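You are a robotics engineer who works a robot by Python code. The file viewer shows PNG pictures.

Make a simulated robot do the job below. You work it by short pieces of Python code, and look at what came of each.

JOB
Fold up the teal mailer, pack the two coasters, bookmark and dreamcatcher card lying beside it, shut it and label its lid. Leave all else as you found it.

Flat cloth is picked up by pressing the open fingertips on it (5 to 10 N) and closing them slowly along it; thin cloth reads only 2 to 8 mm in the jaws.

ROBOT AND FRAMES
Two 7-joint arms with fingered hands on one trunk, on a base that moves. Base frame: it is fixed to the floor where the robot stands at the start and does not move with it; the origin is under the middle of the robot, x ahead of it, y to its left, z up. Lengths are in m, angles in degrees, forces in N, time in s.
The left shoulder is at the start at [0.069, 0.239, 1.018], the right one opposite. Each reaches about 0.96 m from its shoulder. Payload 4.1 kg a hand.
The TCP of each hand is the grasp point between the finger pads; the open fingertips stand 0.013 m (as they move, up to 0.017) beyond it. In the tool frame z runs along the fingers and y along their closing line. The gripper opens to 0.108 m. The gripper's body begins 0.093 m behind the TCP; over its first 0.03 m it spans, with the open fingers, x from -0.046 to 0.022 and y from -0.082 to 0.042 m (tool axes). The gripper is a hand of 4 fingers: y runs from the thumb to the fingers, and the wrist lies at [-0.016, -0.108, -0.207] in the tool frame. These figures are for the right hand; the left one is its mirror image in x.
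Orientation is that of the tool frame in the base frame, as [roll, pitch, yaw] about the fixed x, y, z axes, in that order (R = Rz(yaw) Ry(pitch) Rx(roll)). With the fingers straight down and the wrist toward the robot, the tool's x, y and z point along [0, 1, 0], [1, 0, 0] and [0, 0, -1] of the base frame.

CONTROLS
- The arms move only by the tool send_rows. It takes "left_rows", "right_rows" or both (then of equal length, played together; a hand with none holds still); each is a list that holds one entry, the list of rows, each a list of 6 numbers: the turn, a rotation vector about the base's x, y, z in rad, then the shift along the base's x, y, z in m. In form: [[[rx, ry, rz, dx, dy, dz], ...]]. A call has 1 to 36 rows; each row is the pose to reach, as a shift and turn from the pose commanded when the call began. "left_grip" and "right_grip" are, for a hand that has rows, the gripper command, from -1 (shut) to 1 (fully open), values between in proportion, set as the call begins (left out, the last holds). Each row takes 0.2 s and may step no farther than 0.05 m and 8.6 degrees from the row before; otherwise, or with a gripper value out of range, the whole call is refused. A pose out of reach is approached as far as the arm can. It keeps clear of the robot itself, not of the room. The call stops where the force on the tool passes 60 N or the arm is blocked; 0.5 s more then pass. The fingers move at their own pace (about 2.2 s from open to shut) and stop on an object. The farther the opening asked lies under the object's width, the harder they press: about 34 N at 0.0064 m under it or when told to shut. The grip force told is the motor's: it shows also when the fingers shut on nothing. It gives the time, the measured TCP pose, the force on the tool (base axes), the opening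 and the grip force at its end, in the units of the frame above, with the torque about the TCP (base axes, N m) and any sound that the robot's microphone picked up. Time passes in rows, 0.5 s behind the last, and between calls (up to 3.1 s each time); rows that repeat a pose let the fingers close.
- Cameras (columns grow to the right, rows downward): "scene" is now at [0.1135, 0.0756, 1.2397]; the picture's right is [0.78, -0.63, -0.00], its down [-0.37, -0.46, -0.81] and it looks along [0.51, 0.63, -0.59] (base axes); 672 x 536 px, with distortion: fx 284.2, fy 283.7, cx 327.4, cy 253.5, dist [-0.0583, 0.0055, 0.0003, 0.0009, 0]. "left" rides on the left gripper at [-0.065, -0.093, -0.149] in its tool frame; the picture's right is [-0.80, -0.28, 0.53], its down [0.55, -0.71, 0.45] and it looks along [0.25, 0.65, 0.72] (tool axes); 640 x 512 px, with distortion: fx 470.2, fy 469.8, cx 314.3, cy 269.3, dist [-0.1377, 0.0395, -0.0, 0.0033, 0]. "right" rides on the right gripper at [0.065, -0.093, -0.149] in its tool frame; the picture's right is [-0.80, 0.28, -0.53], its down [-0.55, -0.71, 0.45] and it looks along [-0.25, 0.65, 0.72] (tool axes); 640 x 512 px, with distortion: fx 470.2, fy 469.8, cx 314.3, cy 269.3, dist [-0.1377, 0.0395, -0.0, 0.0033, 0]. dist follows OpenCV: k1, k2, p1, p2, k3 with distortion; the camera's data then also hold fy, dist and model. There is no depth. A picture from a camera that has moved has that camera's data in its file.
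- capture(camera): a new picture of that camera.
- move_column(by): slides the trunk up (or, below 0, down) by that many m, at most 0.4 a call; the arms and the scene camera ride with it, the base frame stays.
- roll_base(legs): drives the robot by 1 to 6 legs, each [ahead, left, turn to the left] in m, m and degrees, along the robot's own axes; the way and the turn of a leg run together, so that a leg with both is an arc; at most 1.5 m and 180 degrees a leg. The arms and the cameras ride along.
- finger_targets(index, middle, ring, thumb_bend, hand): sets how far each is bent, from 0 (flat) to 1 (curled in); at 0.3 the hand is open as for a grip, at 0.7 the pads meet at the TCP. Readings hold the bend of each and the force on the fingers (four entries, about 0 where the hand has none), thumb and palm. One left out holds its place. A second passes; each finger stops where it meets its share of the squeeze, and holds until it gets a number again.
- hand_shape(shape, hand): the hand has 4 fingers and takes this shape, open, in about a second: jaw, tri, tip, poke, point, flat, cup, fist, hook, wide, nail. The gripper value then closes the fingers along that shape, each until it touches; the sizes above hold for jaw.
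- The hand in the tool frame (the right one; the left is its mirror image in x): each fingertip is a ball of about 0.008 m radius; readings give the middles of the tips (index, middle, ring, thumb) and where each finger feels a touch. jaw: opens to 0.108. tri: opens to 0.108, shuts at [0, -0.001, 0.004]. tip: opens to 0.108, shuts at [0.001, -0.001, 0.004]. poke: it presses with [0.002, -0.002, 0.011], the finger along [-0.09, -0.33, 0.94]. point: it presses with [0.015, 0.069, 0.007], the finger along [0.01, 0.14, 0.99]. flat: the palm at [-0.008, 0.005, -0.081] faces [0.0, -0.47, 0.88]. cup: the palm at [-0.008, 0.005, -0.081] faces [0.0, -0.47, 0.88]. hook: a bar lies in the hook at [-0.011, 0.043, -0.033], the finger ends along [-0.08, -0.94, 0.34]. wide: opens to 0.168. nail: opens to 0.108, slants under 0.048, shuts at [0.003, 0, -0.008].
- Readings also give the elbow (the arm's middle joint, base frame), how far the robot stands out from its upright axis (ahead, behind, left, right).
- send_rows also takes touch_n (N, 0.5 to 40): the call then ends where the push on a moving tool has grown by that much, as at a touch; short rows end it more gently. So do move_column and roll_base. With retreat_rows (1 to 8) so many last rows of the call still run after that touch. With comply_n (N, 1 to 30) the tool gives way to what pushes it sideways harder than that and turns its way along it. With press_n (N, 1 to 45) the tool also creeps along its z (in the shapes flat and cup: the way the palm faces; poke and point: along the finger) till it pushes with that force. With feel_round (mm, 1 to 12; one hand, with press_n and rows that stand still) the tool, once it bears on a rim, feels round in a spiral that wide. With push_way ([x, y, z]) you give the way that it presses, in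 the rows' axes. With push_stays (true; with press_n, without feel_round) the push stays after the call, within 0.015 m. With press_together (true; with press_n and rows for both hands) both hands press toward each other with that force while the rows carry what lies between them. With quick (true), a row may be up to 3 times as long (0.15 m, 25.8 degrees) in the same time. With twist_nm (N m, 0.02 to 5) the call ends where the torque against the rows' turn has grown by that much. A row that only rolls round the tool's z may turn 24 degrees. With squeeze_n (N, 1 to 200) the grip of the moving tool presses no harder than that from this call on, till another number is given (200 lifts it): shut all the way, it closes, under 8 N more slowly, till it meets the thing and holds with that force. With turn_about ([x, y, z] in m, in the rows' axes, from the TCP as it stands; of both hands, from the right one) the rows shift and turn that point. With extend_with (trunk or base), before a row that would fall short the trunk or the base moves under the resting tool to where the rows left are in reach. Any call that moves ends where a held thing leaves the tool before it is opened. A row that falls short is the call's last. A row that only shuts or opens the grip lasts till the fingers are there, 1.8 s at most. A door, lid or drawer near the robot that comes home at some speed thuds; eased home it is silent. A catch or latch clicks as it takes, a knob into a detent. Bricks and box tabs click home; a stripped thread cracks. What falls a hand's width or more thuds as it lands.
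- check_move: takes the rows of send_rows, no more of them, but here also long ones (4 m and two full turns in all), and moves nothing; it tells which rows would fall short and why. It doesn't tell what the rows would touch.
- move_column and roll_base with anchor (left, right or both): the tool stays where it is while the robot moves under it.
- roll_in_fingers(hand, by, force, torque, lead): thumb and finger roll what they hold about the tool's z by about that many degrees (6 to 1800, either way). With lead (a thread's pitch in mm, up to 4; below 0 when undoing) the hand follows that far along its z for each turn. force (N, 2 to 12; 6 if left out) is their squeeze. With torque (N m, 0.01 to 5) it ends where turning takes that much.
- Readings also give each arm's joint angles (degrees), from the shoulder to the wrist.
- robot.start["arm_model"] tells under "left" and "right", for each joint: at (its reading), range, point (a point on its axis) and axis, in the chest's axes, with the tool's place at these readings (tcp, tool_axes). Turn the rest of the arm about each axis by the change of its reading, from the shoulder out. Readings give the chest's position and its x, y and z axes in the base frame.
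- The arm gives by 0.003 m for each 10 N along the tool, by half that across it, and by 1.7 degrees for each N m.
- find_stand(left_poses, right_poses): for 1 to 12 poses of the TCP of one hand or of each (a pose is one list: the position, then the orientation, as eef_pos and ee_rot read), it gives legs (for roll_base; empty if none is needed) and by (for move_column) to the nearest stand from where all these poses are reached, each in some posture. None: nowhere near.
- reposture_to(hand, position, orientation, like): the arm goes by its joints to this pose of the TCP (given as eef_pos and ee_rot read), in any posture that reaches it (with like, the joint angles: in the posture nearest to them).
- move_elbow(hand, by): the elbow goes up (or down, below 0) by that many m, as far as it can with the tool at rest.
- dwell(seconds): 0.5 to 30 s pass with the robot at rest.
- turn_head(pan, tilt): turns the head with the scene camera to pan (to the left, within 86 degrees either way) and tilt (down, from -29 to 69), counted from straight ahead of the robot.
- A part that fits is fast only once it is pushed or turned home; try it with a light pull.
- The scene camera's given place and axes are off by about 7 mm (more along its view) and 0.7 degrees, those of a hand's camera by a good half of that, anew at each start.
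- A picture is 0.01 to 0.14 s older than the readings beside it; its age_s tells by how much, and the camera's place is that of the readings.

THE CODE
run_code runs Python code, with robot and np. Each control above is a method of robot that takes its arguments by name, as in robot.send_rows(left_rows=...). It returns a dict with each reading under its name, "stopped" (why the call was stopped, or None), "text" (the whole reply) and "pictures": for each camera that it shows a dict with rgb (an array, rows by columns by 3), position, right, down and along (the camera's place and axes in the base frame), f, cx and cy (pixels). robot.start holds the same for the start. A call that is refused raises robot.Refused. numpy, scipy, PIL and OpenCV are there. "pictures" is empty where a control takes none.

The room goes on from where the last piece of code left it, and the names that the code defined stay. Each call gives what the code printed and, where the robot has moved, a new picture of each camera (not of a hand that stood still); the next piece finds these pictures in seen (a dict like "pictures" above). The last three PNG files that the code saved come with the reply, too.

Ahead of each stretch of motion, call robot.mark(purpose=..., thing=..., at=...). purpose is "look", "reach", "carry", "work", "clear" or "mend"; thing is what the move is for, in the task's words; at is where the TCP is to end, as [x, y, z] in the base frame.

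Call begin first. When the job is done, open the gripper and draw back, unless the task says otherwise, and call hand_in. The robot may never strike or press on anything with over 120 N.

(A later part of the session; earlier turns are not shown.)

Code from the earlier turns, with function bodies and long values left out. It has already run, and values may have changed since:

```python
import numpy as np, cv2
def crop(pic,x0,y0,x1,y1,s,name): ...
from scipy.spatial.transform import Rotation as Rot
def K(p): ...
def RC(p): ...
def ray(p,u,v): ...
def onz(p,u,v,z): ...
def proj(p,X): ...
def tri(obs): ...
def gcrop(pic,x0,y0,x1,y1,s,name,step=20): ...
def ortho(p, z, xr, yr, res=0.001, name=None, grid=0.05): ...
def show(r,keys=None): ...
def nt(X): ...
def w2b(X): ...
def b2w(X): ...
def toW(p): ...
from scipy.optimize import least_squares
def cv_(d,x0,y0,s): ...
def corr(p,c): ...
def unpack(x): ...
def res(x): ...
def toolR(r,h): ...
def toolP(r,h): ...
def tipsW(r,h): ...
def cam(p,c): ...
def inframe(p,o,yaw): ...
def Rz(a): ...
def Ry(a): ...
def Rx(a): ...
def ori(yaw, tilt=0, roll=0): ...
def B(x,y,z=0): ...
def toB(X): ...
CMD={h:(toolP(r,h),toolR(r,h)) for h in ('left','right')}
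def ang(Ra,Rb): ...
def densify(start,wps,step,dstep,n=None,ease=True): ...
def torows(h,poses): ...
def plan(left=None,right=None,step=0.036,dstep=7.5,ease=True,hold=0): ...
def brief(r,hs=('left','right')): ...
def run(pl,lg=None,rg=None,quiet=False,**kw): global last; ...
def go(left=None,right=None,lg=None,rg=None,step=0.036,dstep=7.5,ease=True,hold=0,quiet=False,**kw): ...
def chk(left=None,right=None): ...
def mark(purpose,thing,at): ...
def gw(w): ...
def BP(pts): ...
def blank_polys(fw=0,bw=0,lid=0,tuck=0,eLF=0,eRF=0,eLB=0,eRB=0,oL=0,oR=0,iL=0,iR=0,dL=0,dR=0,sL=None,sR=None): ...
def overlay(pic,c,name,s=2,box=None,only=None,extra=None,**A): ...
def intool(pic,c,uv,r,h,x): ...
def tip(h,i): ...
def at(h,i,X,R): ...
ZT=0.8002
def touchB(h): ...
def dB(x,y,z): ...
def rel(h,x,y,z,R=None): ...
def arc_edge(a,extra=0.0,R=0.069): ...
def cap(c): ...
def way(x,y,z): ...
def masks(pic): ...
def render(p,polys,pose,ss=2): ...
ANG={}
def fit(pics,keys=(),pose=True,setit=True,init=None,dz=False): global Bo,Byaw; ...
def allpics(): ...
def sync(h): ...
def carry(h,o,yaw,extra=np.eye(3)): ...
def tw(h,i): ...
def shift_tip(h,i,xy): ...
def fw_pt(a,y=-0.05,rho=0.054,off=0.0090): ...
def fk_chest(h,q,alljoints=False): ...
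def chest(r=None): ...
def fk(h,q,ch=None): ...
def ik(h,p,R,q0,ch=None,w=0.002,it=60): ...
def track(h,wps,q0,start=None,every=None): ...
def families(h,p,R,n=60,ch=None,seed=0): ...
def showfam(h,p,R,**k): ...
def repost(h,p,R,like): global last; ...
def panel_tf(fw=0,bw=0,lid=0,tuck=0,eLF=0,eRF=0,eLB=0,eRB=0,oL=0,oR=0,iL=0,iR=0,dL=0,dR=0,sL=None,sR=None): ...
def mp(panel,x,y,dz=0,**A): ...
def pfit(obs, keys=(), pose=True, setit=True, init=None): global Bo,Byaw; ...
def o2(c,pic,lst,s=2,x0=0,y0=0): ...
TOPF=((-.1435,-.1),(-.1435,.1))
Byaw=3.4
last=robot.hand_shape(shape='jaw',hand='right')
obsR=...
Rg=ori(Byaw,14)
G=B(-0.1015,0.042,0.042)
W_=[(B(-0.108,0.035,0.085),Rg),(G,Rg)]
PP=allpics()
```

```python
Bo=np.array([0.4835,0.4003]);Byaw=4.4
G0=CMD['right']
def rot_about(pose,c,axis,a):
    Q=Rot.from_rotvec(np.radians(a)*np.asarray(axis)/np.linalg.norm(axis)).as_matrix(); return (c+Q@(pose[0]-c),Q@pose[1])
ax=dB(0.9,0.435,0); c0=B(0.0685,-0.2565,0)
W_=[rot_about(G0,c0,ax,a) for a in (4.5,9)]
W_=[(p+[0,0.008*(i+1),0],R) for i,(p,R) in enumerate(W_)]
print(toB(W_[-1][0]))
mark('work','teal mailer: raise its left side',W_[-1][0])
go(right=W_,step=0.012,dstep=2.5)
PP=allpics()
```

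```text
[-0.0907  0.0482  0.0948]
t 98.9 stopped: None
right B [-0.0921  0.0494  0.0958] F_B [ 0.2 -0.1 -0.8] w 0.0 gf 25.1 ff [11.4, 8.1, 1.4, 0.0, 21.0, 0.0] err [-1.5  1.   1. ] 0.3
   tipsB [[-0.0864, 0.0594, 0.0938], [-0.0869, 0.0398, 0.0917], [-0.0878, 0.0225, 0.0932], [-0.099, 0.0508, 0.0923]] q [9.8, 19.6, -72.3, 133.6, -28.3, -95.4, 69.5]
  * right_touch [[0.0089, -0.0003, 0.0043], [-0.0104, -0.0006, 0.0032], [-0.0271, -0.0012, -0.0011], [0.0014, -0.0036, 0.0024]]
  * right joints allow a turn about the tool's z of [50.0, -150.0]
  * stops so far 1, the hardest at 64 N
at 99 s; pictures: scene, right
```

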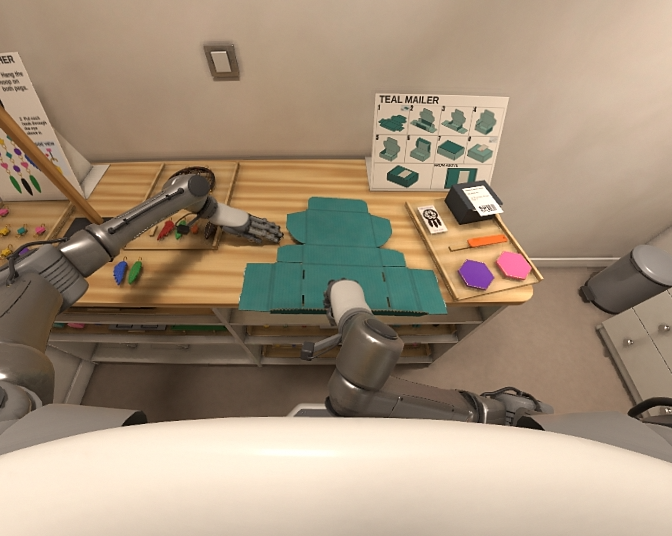

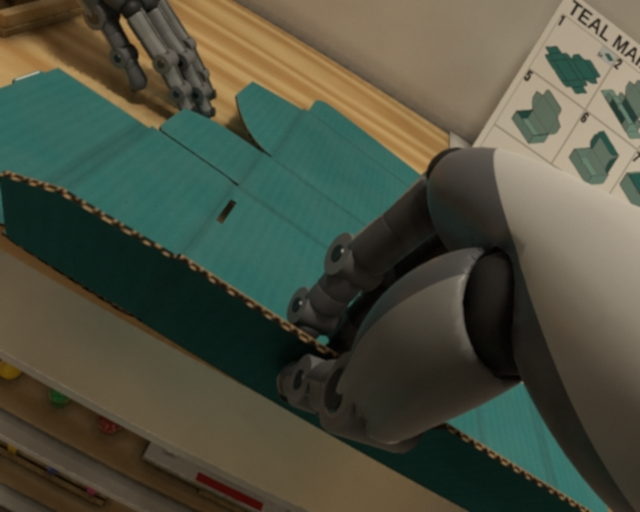

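```python
gcrop(PP['left'],150,0,640,260,2.6,'a.png',20)
gcrop(PP['right'],0,40,340,240,4,'b.png',20)
```

```text
at 99 s; pictures: a.png, b.png
```

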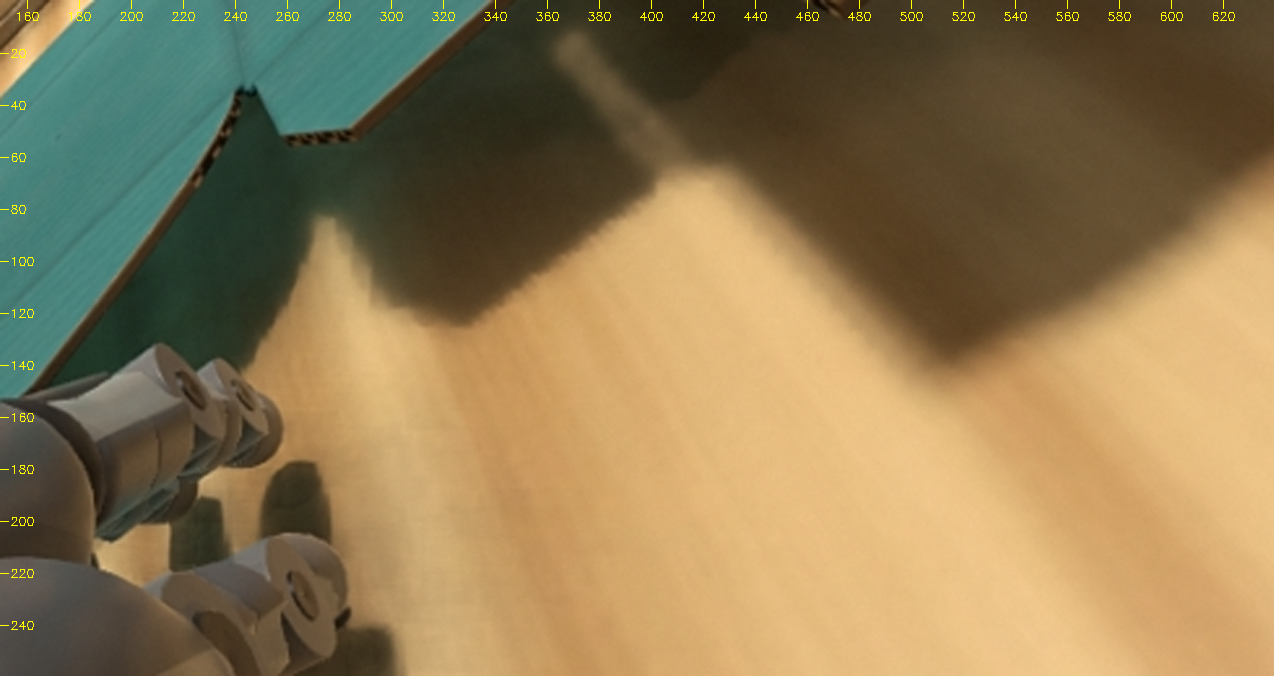

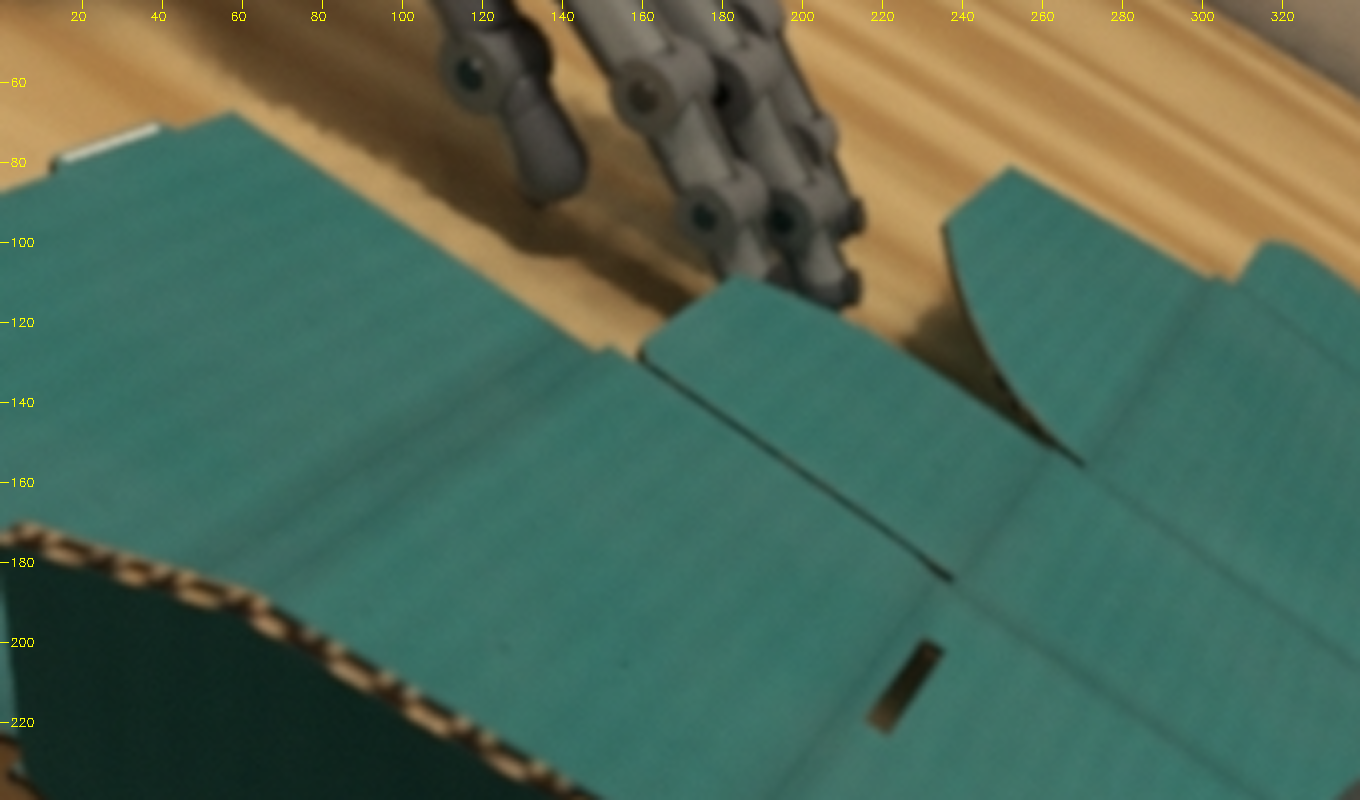

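```python
cl,cr=cam(PP['left'],'left'),cam(PP['right'],'right')
for n,a,b in [('earcorner',(150+352/2.6,127/2.6),(741/4,40+274/4)),('notch',(150+243/2.6,88/2.6),(1083/4,40+463/4)),('dustnear',(150+195/2.6,175/2.6),(945/4,40+225/4))]:
    X,e=tri([(cl,*a),(cr,*b)]); print(n,toB(X),e)
print(toB(tipsW(last,'left')))
```

```text
earcorner [0.1202 0.1832 0.0445] [0.0029 0.0029]
notch [0.1368 0.1068 0.0341] [0.003 0.003]
dustnear [0.1519 0.1569 0.0522] [0.0096 0.0096]
[[0.1702 0.1892 0.0182]
 [0.1946 0.1787 0.0126]
 [0.2182 0.1885 0.0184]
 [0.1698 0.2406 0.0212]]
at 99 s; pictures: none, as the robot has not moved
```

```python
def carry_pose(pose,o0,y0,o1,y1):
    Q=Rz(y1-y0); return (np.r_[o1,ZT]+Q@(pose[0]-np.r_[o0,ZT]),Q@pose[1])
o0,y0=np.array([0.4805,0.402]),4.4
o1,y1=np.array([0.528,0.475]),0.9
Gl=rot_about(G0,c0,ax,9)
Gmid=carry_pose(Gl,o0,y0,o1,y1); Gend=carry_pose(G0,o0,y0,o1,y1); Gend=(Gend[0]+[0,0,-0.001],Gend[1])
Bo,Byaw=o1,y1
Rl=ori(Byaw-90,0)
Lend=at('left',0,B(0.168,0.117,0.0165),Rl)
print(toB(CMD['left'][0]),toB(Lend[0]),toB(CMD['right'][0]),toB(Gmid[0]),toB(Gend[0]))
chk(left=[Lend],right=[Gmid,Gend])
mark('mend','teal mailer',Gend[0])
go(left=[Lend],right=[Gmid],step=0.015,dstep=2)
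PP=allpics()
gcrop(PP['left'],100,0,640,300,2.3,'a.png',20)
```

```text
[ 0.1199  0.2274 -0.0082] [ 0.1811  0.2212 -0.0097] [-0.1391 -0.0314  0.0948] [-0.0891  0.0304  0.0948] [-0.0937  0.0401  0.041 ]
every row is in reach
left fingertips at the last pose, as now bent (base frame): [[0.412, 0.816, 0.816], [0.438, 0.816, 0.811], [0.456, 0.835, 0.816], [0.391, 0.863, 0.82]]
right fingertips at the last pose, as now bent (base frame): [[0.205, 0.651, 0.839], [0.212, 0.634, 0.839], [0.218, 0.618, 0.844], [0.196, 0.639, 0.838]]
t 100.8 stopped: None
left B [ 0.1794  0.2226 -0.0089] F_B [ 0.6  0.5 -0.8] w 0.1036 gf 0.0 ff [0.1, 0.1, 0.1, 0.0, 0.0, 0.0] err [-1.7  1.3  0.8] 0.5
   tipsB [[0.1667, 0.1184, 0.0178], [0.1911, 0.108, 0.0123], [0.2147, 0.1178, 0.0181], [0.1661, 0.1698, 0.0211]] q [49.3, 36.9, -47.5, 56.6, 97.8, -68.6, -77.2]
right B [-0.0898  0.0318  0.096 ] F_B [-0.5 -0.4 -0.2] w 0.0 gf 25.1 ff [12.7, 8.7, 0.4, 0.0, 21.7, 0.1] err [-0.8  1.4  1.2] 0.3
   tipsB [[-0.0838, 0.0393, 0.0935], [-0.0854, 0.0228, 0.0919], [-0.086, 0.0043, 0.0954], [-0.0967, 0.0332, 0.0925]] q [15.9, 9.0, -69.4, 121.4, -26.4, -97.0, 71.3]
  * right_touch [[0.0089, 0.0004, 0.0038], [-0.0078, -0.0011, 0.0042], [-0.0269, -0.0035, -0.0029], [0.0011, -0.0029, 0.0015]]
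  * left joints allow a turn about the tool's z of [20.0, -210.0]
  * right joints allow a turn about the tool's z of [30.0, -130.0]
  * stops so far 1, the hardest at 64 N
at 101 s; pictures: scene, right, left, a.png
```

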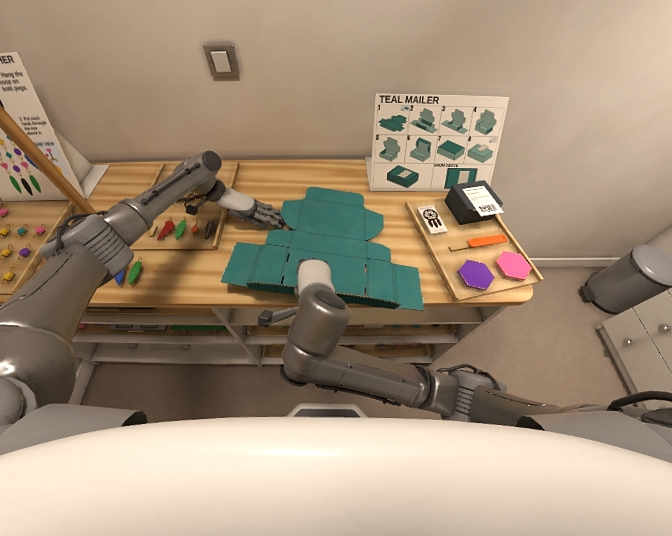

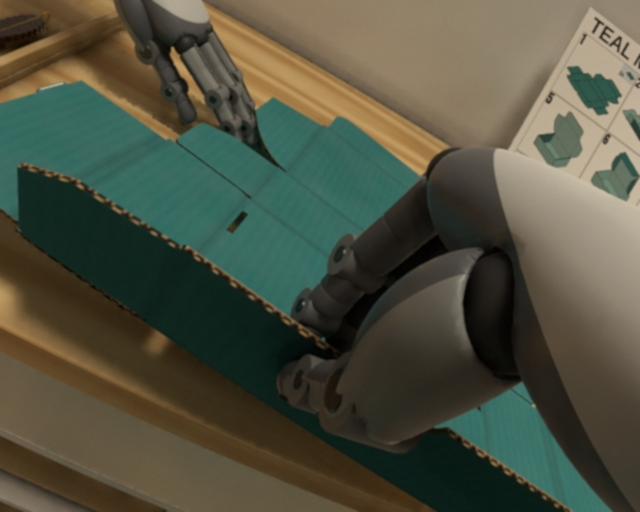

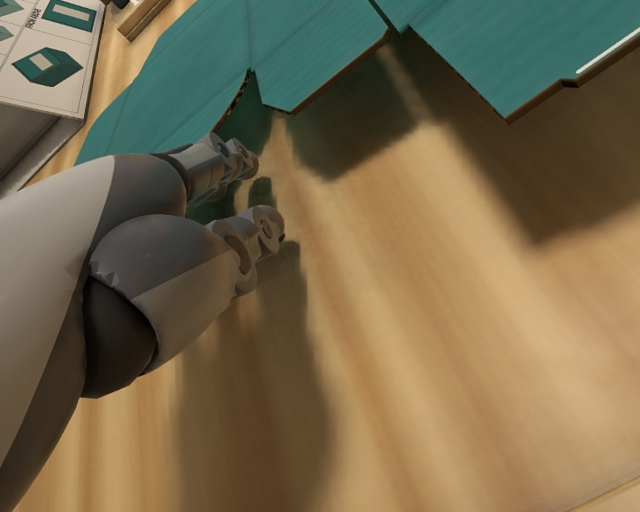

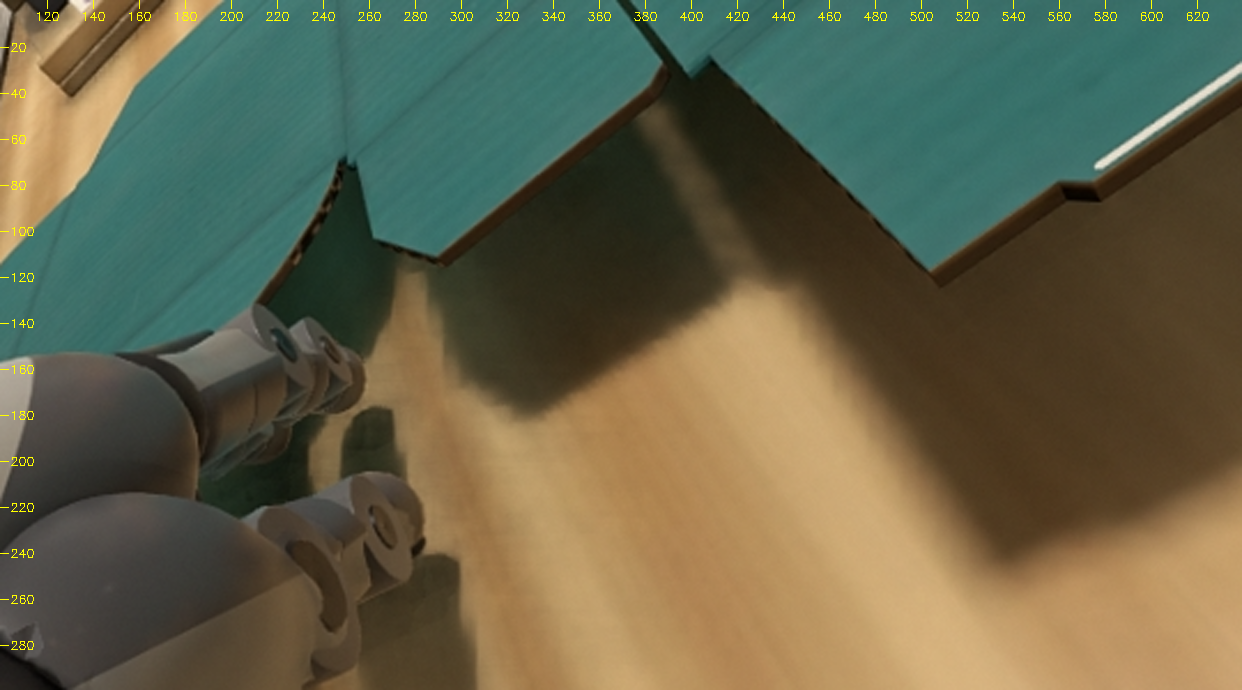

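```python
def fit6(obs,keys=(),x0=None,init=None):
    A=dict(ANG);A.update(init or {}); cs=[cam(o[1],o[0]) for o in obs]
    def un(x):
        a=dict(A)
        for i,k in enumerate(keys): a[k]=(A.get(k) or 0)+x[6+i]
        return np.r_[Bo,ZT]+x[:3]*.001,Rz(Byaw+x[5])@Ry(x[4])@Rx(x[3]),a
    def f(x):
        o_,R,a=un(x);T=panel_tf(**a);out=[]
        W=lambda pn,q:o_+R@(T[pn]@np.array([q[0],q[1],0.0015+(q[2] if len(q)>2 else 0),1]))[:3]
        for o,p in zip(obs,cs):
            d=ray(p,*o[4]); g=0.6 if o[0]=='scene' else 1
            if np.ndim(o[3][0])==0: out+=list(np.cross(d,W(o[2],o[3])-p['position'])*1000*g)
            else:
                a_,b_=W(o[2],o[3][0]),W(o[2],o[3][1]); n=np.cross(d,b_-a_); out.append(g*1000*(a_-p['position'])@n/np.linalg.norm(n))
        return np.r_[out,x*0.003]
    s=least_squares(f,np.zeros(6+len(keys))); o_,R,a=un(s.x)
    print('fit6 origin',o_.round(4),'roll,pitch,yaw',s.x[3].round(1),s.x[4].round(1),(Byaw+s.x[5]).round(1),{k:round(float(a[k]),1) for k in keys},'rms',np.sqrt(np.mean(s.fun**2)).round(1))
    return o_,R,a
obs=o2('left',PP['left'],[('eBL',(.126,.18),(442,256)),('bw',(.1445,.105),(346,158)),('iL',(.0685,.2565),(933,270)),('oL',(.076,.1835),(690,80))],2.3,100,0)
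obs+=o2('right',PP['right'],[('eBL',(.126,.18),(202,123)),('bw',(.1445,.105),(284,171)),('iL',(.0685,.2565),(82,81)),('dL',(.263,.1625),(273,97)),('fw',(-.1435,.111),(186,245)),('eFL',(-.126,.18),(19,165))],1,.5,.5)
obs+=o2('scene',PP['scene'],[('iL',(-.0685,.2565),(221,281)),('iL',(.0685,.2565),(236,243)),('iR',(-.0685,-.2565),(423,310)),('iR',(.0685,-.2565),(418,267)),('dR',(.263,-.1625),(382,213))],1,.5,.5)
o_,R_b,a_=fit6(obs,['fw'],init={'fw':68})
print('left tips in blank frame',((tipsW(last,'left')-o_)@R_b).round(4))
print('pinch in blank frame',((toolP(last,'right')-o_)@R_b).round(4), R_b.T@toolR(last,'right'))
```

```text
fit6 origin [0.5121 0.4604 0.8313] roll,pitch,yaw 5.0 3.7 -5.0 {'fw': 81.6} rms 1.4
left tips in blank frame [[ 0.1688  0.15   -0.0156]
 [ 0.1944  0.1418 -0.0187]
 [ 0.2165  0.1545 -0.0125]
 [ 0.1628  0.2011 -0.0171]]
pinch in blank frame [-0.0821  0.0435  0.0562] [[-0.1012  0.9692  0.2245]
 [ 0.9938  0.0879  0.0682]
 [ 0.0463  0.23   -0.9721]]
at 101 s; pictures: none, as the robot has not moved
```

```python
p,R=CMD['right']
R1=Rz(6.5)@Rx(2.5)@R; p1=p+[0.012,0.002,0.012]
Lend=at('left',0,B(0.170,0.110,0.0155),Rl)
mark('mend','teal mailer',p1)
go(left=[Lend],right=[(p1,R1)],step=0.005,dstep=1.5)
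PP=allpics()
gcrop(PP['left'],100,0,640,300,2.3,'a.png',20); gcrop(PP['scene'],200,170,450,330,5,'b.png',10)
```

```text
t 103.3 stopped: None
left B [ 0.1812  0.2147 -0.0113] F_B [ 0.8  0.6 -0.3] w 0.1036 gf 0.0 ff [0.0, 0.0, 0.6, 0.1, 0.0, 0.0] err [-1.9  0.5 -0.6] 0.5
   tipsB [[0.1685, 0.1106, 0.0154], [0.1929, 0.1001, 0.0099], [0.2165, 0.1099, 0.0157], [0.168, 0.162, 0.0187]] q [49.5, 36.3, -47.7, 56.4, 97.4, -68.2, -76.8]
right B [-0.0785  0.0334  0.1081] F_B [ 0.5 -0.1 -0.5] w 0.0005 gf 25.3 ff [15.6, 5.5, 0.1, 0.0, 21.0, 0.0] err [-1.5  1.2  1.3] 0.4
   tipsB [[-0.0729, 0.0424, 0.1062], [-0.0739, 0.0236, 0.103], [-0.0729, 0.0068, 0.1059], [-0.0877, 0.0343, 0.1045]] q [18.0, 11.8, -67.0, 124.2, -19.5, -92.6, 68.4]
  * left_touch [None, None, [0.0372, 0.0861, -0.0558], None]
  * right_touch [[0.0092, 0.0005, 0.0036], [-0.0104, -0.002, 0.0036], None, [-0.0001, -0.0028, 0.0012]]
  * left joints allow a turn about the tool's z of [20.0, -210.0]
  * right joints allow a turn about the tool's z of [40.0, -110.0]
  * stops so far 1, the hardest at 64 N
at 103 s; pictures: scene, right, left, a.png, b.png
```

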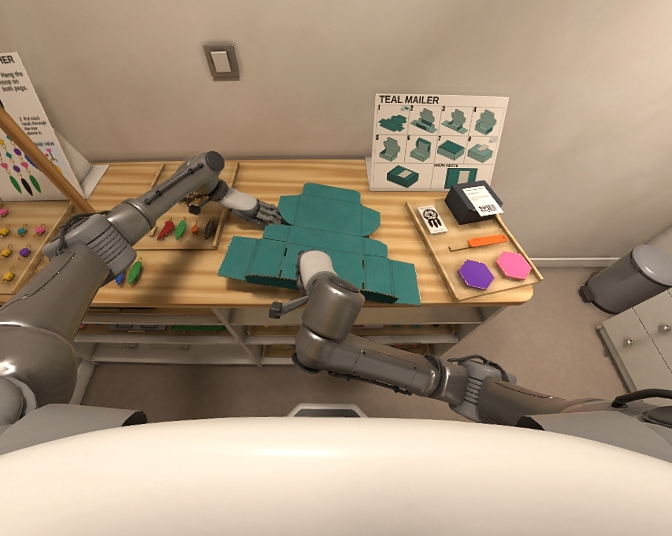

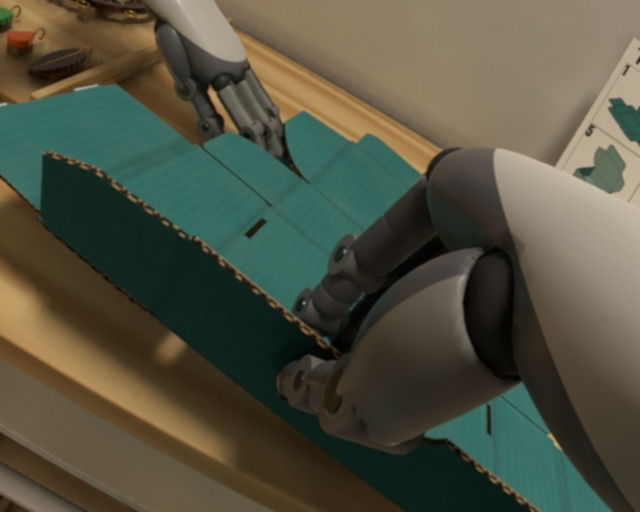

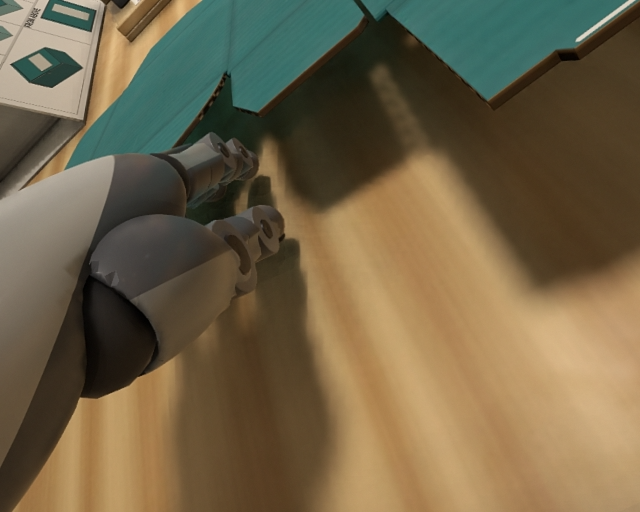

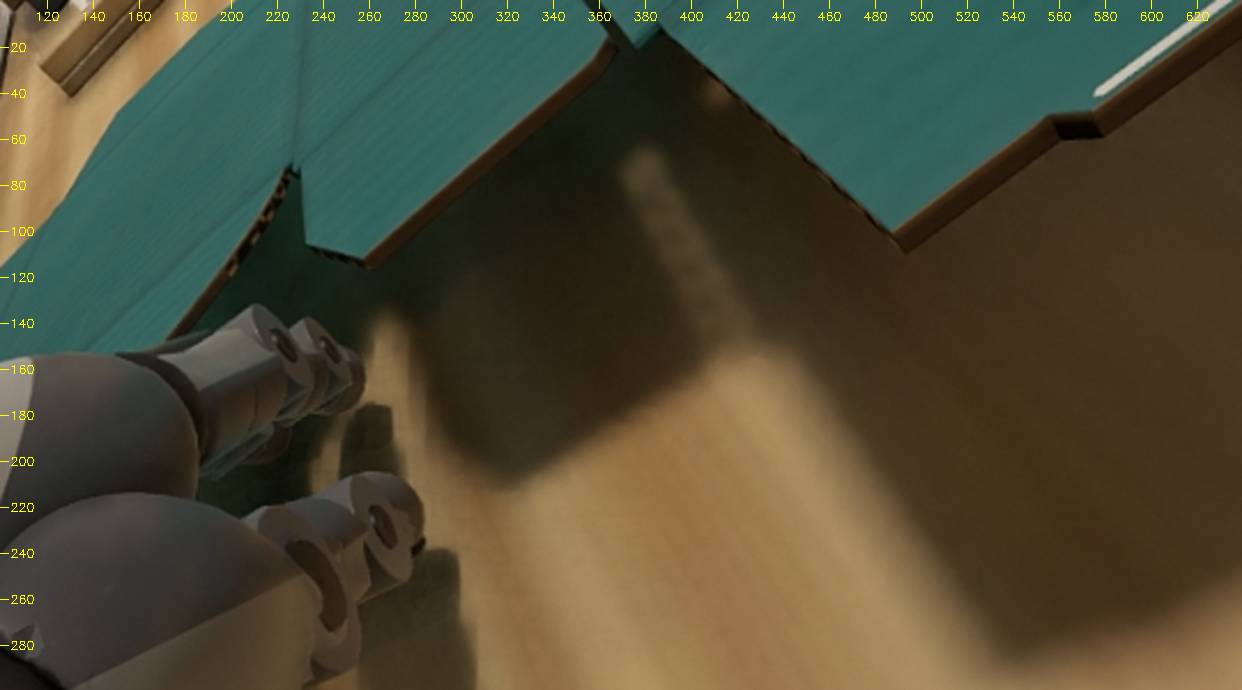

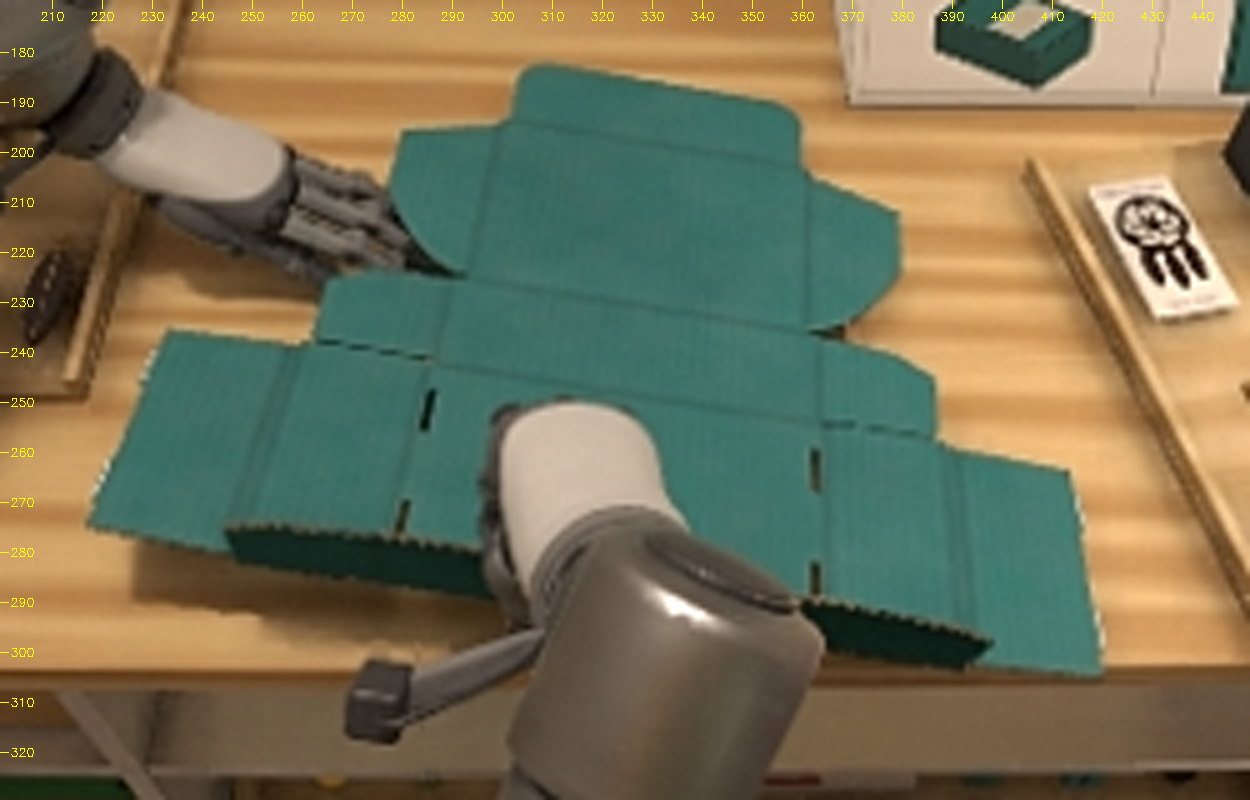

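```python
obs=o2('left',PP['left'],[('eBL',(.126,.18),(365,258)),('bw',(.1445,.105),(293,165)),('iL',(.0685,.2565),(893,232)),('oL',(.076,.1835),(636,48))],2.3,100,0)
obs+=o2('right',PP['right'],[('bw',(.1445,.105),(306,180)),('iL',(.0685,.2565),(115,84)),('dL',(.263,.1625),(303,111)),('fw',(-.1435,.111),(196,237)),('eFL',(-.126,.18),(43,154))],1,.5,.5)
obs+=o2('scene',PP['scene'],[('iL',(-.0685,.2565),(87,526)),('iL',(.0685,.2565),(168,329)),('iR',(-.0685,-.2565),(1102,676)),('iR',(.0685,-.2565),(1070,471)),('dR',(.263,-.1625),(898,211)),('dL',(.263,.1625),(402,129))],5,200,170)
o_,R_b,a_=fit6(obs,['fw'],init={'fw':80})
print('left tips in blank frame',((tipsW(last,'left')-o_)@R_b).round(4))
print('pinch in blank frame',((toolP(last,'right')-o_)@R_b).round(4), R_b.T@toolR(last,'right'))
```

```text
fit6 origin [0.5224 0.4658 0.8392] roll,pitch,yaw 7.5 4.6 -4.0 {'fw': 80.5} rms 1.0
left tips in blank frame [[ 0.1648  0.1316 -0.0278]
 [ 0.1903  0.1229 -0.0301]
 [ 0.2125  0.1355 -0.024 ]
 [ 0.1596  0.1827 -0.0316]]
pinch in blank frame [-0.0815  0.0441  0.0575] [[-0.1927  0.9577  0.2136]
 [ 0.9807  0.1805  0.0756]
 [ 0.0338  0.2241 -0.974 ]]
at 103 s; pictures: none, as the robot has not moved
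```

```python
p1=np.array([0.447,0.520,ZT+0.058]); R1=ori(5,14)
Lend=(CMD['left'][0]+[0.003,-0.010,0.001],None)
mark('carry','teal mailer',p1)
go(left=[Lend],right=[(p1,R1)],step=0.008,dstep=2,hold=1)
PP=allpics()
gcrop(PP['left'],100,0,640,300,2.3,'a.png',20); gcrop(PP['scene'],200,170,450,330,5,'b.png',10)
```

```text
t 105.7 stopped: None
left B [ 0.1845  0.206  -0.0123] F_B [-0.1  0.4 -0.3] w 0.1036 gf 0.0 ff [0.0, 0.1, 0.7, 0.0, 0.0, 0.1] err [-1.4  1.8 -2.6] 0.5
   tipsB [[0.1719, 0.1018, 0.0144], [0.1957, 0.0924, 0.0094], [0.2212, 0.1001, 0.0141], [0.1713, 0.1532, 0.0177]] q [50.1, 35.4, -47.9, 56.2, 96.9, -68.0, -76.0]
right B [-0.0815  0.0468  0.06  ] F_B [-0.5  0.3  0. ] w 0.0005 gf 25.0 ff [16.7, 4.2, 0.0, 0.0, 20.8, 0.0] err [-1.3  0.5  2. ] 0.3
   tipsB [[-0.0754, 0.0552, 0.0571], [-0.077, 0.0361, 0.057], [-0.0769, 0.0201, 0.0629], [-0.0904, 0.0473, 0.0555]] q [18.3, 8.8, -74.2, 112.5, -29.9, -93.4, 70.6]
  * left_touch [None, None, [0.0364, 0.0883, -0.0549], None]
  * right_touch [[0.0085, 0.0016, 0.0038], [-0.0103, -0.0032, 0.0038], None, [0.0, -0.0034, 0.0021]]
  * left joints allow a turn about the tool's z of [10.0, -210.0]
  * right joints allow a turn about the tool's z of [30.0, -320.0]
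  * stops so far 1, the hardest at 64 N
at 106 s; pictures: scene, right, left, a.png, b.png
```

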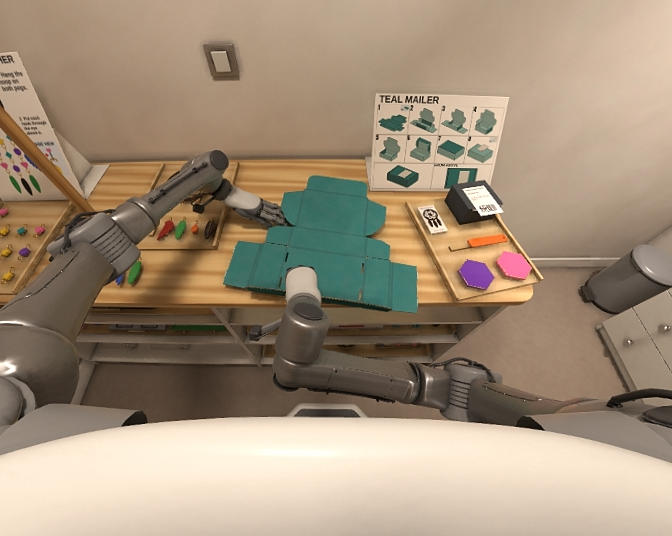

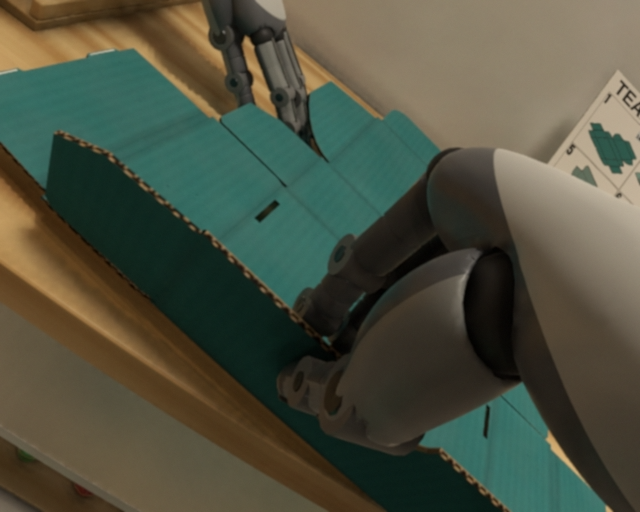

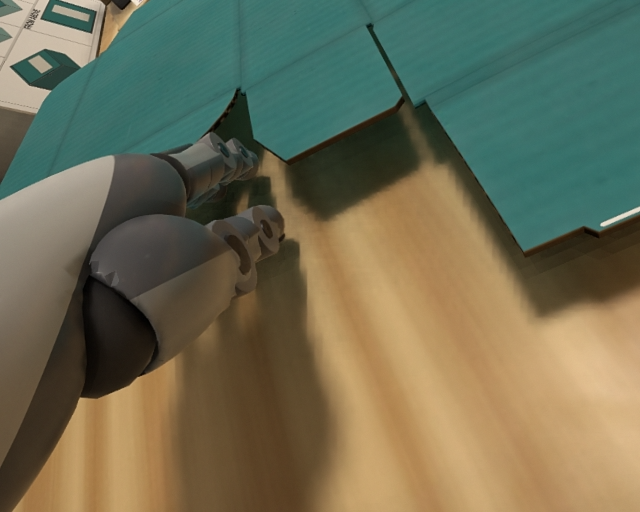

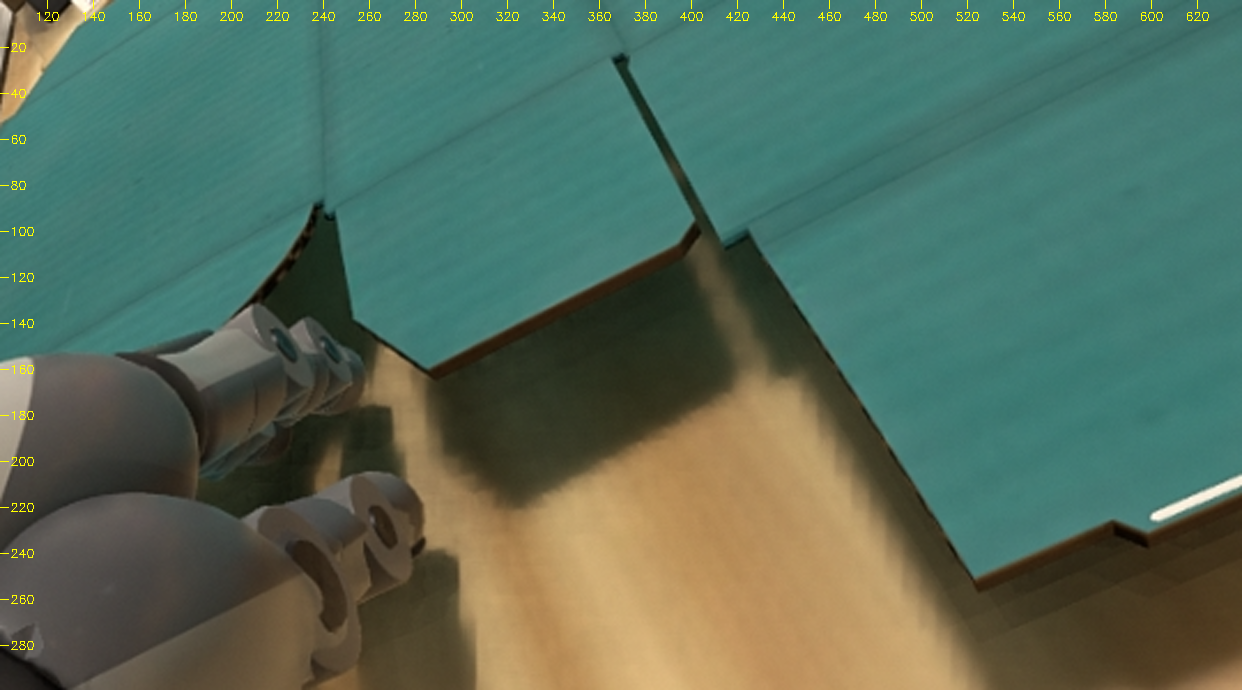

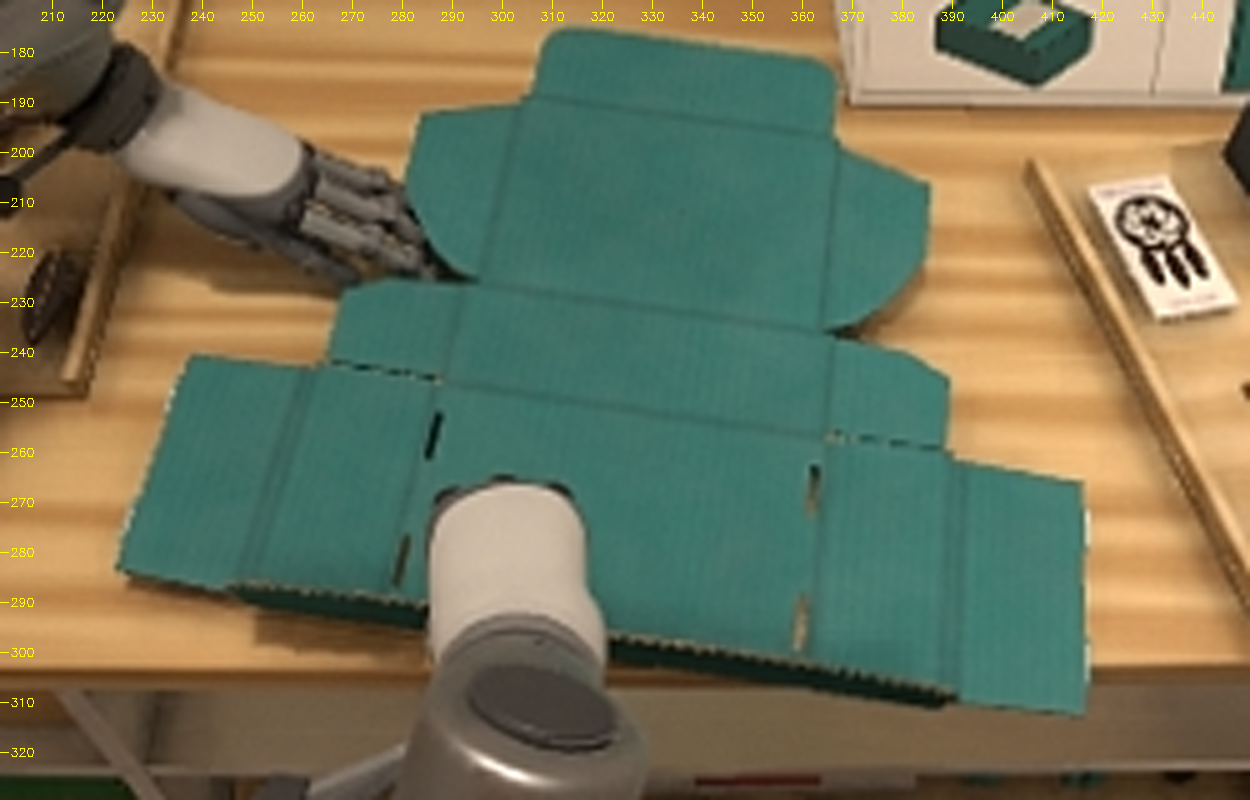

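```python
obs=o2('left',PP['left'],[('eBL',(.126,.18),(432,372)),('bw',(.1445,.105),(319,203)),('iL',(.0685,.2565),(974,579)),('oL',(.076,.1835),(724,244)),('base',(.0755,.112),(620,58))],2.3,100,0)
obs+=o2('right',PP['right'],[('bw',(.1445,.105),(328,162)),('iL',(.0685,.2565),(133,49)),('dL',(.263,.1625),(329,81)),('fw',(-.1435,.111),(208,233)),('eFL',(-.126,.18),(55,133))],1,.5,.5)
obs+=o2('scene',PP['scene'],[('iL',(-.0685,.2565),(117,570)),('iL',(.0685,.2565),(190,354)),('iR',(-.0685,-.2565),(1085,713)),('iR',(.0685,-.2565),(1084,482)),('dR',(.263,-.1625),(931,184)),('dL',(.263,.1625),(421,114))],5,200,170)
o_,R_b,a_=fit6(obs,['fw'],init={'fw':80})
print('left tips in blank frame',((tipsW(last,'left')-o_)@R_b).round(4))
print('pinch in blank frame',((toolP(last,'right')-o_)@R_b).round(4))
for q in [(-.0745,.113),(-.0745,-.113),(-.0685,.2565),(-.0685,-.2565)]: print(o_+R_b@np.r_[q,0]-[0,0,ZT])
```

```text
fit6 origin [0.5232 0.4673 0.8088] roll,pitch,yaw 2.8 -7.1 -7.5 {'fw': 86.4} rms 1.0
left tips in blank frame [[ 0.1583  0.1333 -0.0204]
 [ 0.1824  0.1271 -0.0281]
 [ 0.2069  0.1385 -0.027 ]
 [ 0.1507  0.1842 -0.0185]]
pinch in blank frame [-0.0768  0.0455  0.0592]
[0.4641 0.589  0.0049]
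[ 0.4358  0.3651 -0.006 ]
[0.4879 0.7304 0.0125]
[ 0.4238  0.2221 -0.0122]
at 106 s; pictures: none, as the robot has not moved
```

```python
gcrop(PP['right'],170,0,370,170,6,'a.png',10)
gcrop(PP['left'],60,110,320,410,3.5,'b.png',10)
```

```text
at 106 s; pictures: a.png, b.png
```

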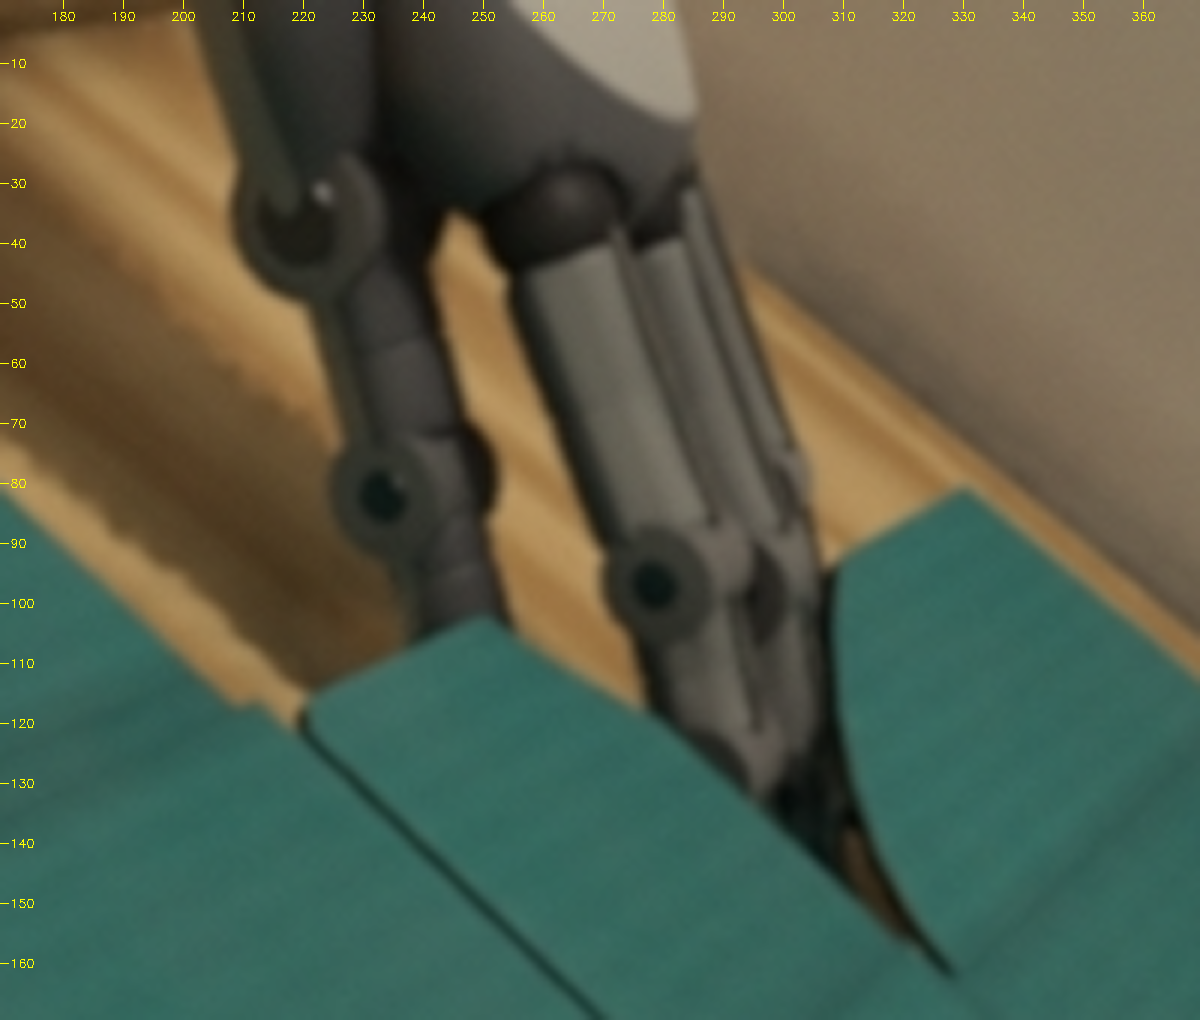

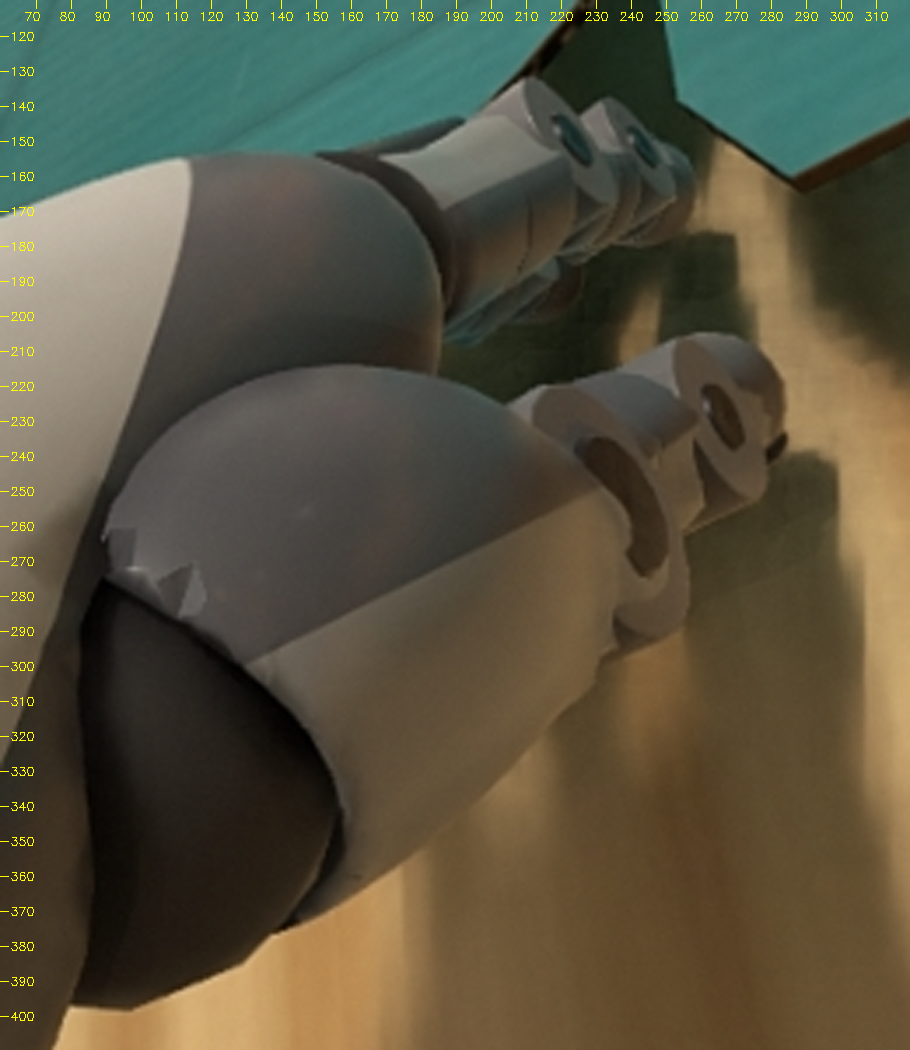

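```python
cl,cr=cam(PP['left'],'left'),cam(PP['right'],'right')
for n,a,b in [('thumbMCP',(238,253),(219,37)),('thumbIP',(266,228),(233,82)),('indexPIP',(223,149),(278,97)),('indexMCP',(172,185),(260,36))]:
    X,e=tri([(cl,*a),(cr,*b)]); print(n,((X-toolP(last,'left'))@toolR(last,'left')).round(4),e)
print(last['left_fingertips'])
print(intool(PP['left'],'left',(244,151),last,'left',-0.021))
```

```text
thumbMCP [-0.0251  0.0037 -0.0674] [0.0016 0.0016]
thumbIP [-0.0251  0.0319 -0.0447] [0.0013 0.0013]
indexPIP [-0.0244  0.0691 -0.058 ] [0.0011 0.0011]
indexMCP [-0.0176  0.0289 -0.0842] [0.0032 0.0032]
[[-0.0131, 0.1042, -0.0262], [0.0106, 0.1137, -0.0211], [0.0362, 0.1062, -0.0257], [-0.0134, 0.0528, -0.0298]]
[-0.021   0.1017 -0.0311]
at 106 s; pictures: none, as the robot has not moved
```

```python
Bo=o_[:2].copy();Byaw=-7.5
print(chest()[0],fk('left',last['left_joint angles'])[2][[1,5]])
def bw_pt(a,y,rho=0.095,off=0.009):
    a=np.radians(a); return B(0.0745+rho*np.cos(a)+off*np.sin(a),y,0.001+rho*np.sin(a)-off*np.cos(a))
L0=at('left',0,B(0.170,0.113,0.028),ori(-90,20))
path=[L0,at('left',0,bw_pt(40,0.10),ori(-92,20)),at('left',0,bw_pt(70,0.09),ori(-98,15)),at('left',0,bw_pt(100,0.08,0.09),ori(-108,10)),at('left',0,bw_pt(135,0.07,0.085),ori(-112,5))]
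chk(left=path)
track('left',path,last['left_joint angles'],CMD['left'])
```

```text
[0.0128 0.4502 1.2795] [[0.0972 0.6847 1.2874]
 [0.7196 0.7918 0.9994]]
left hand would fall short: row 2, 3 (row 2: the arm is stretched; short by 0.007 m and 3.0 degrees; another posture of the arm reaches the last pose; with extend_with the robot looks for a place from which the rows are in reach)
left fingertips at the last pose, as now bent (base frame): [[0.305, 0.706, 0.867], [0.329, 0.695, 0.863], [0.354, 0.705, 0.868], [0.303, 0.757, 0.867]]
[ 0.171  0.203 -0.032] [  60.   18.  -16.    7.   91.  -82. -112.] err 0.0159 elbow [0.45 0.73 1.13] wrist [0.72 0.81 0.94]
[ 0.158  0.19  -0.005] [ 50.  22. -16.  34.  90. -85. -96.] err 0.0000 elbow [0.41 0.77 1.08] wrist [0.73 0.81 0.95]
[0.129 0.184 0.035] [ 42.  27. -19.  60.  88. -89. -82.] err 0.0001 elbow [0.37 0.81 1.05] wrist [0.71 0.79 1.01]
[0.098 0.174 0.047] [ 41.  28. -23.  70.  87. -94. -81.] err 0.0000 elbow [0.37 0.82 1.05] wrist [0.7  0.76 1.03]
[0.059 0.165 0.032] [ 36.  30. -26.  82.  84. -94. -77.] err 0.0000 elbow [0.34 0.84 1.03] wrist [0.67 0.73 1.03]
at 106 s; pictures: scene
```

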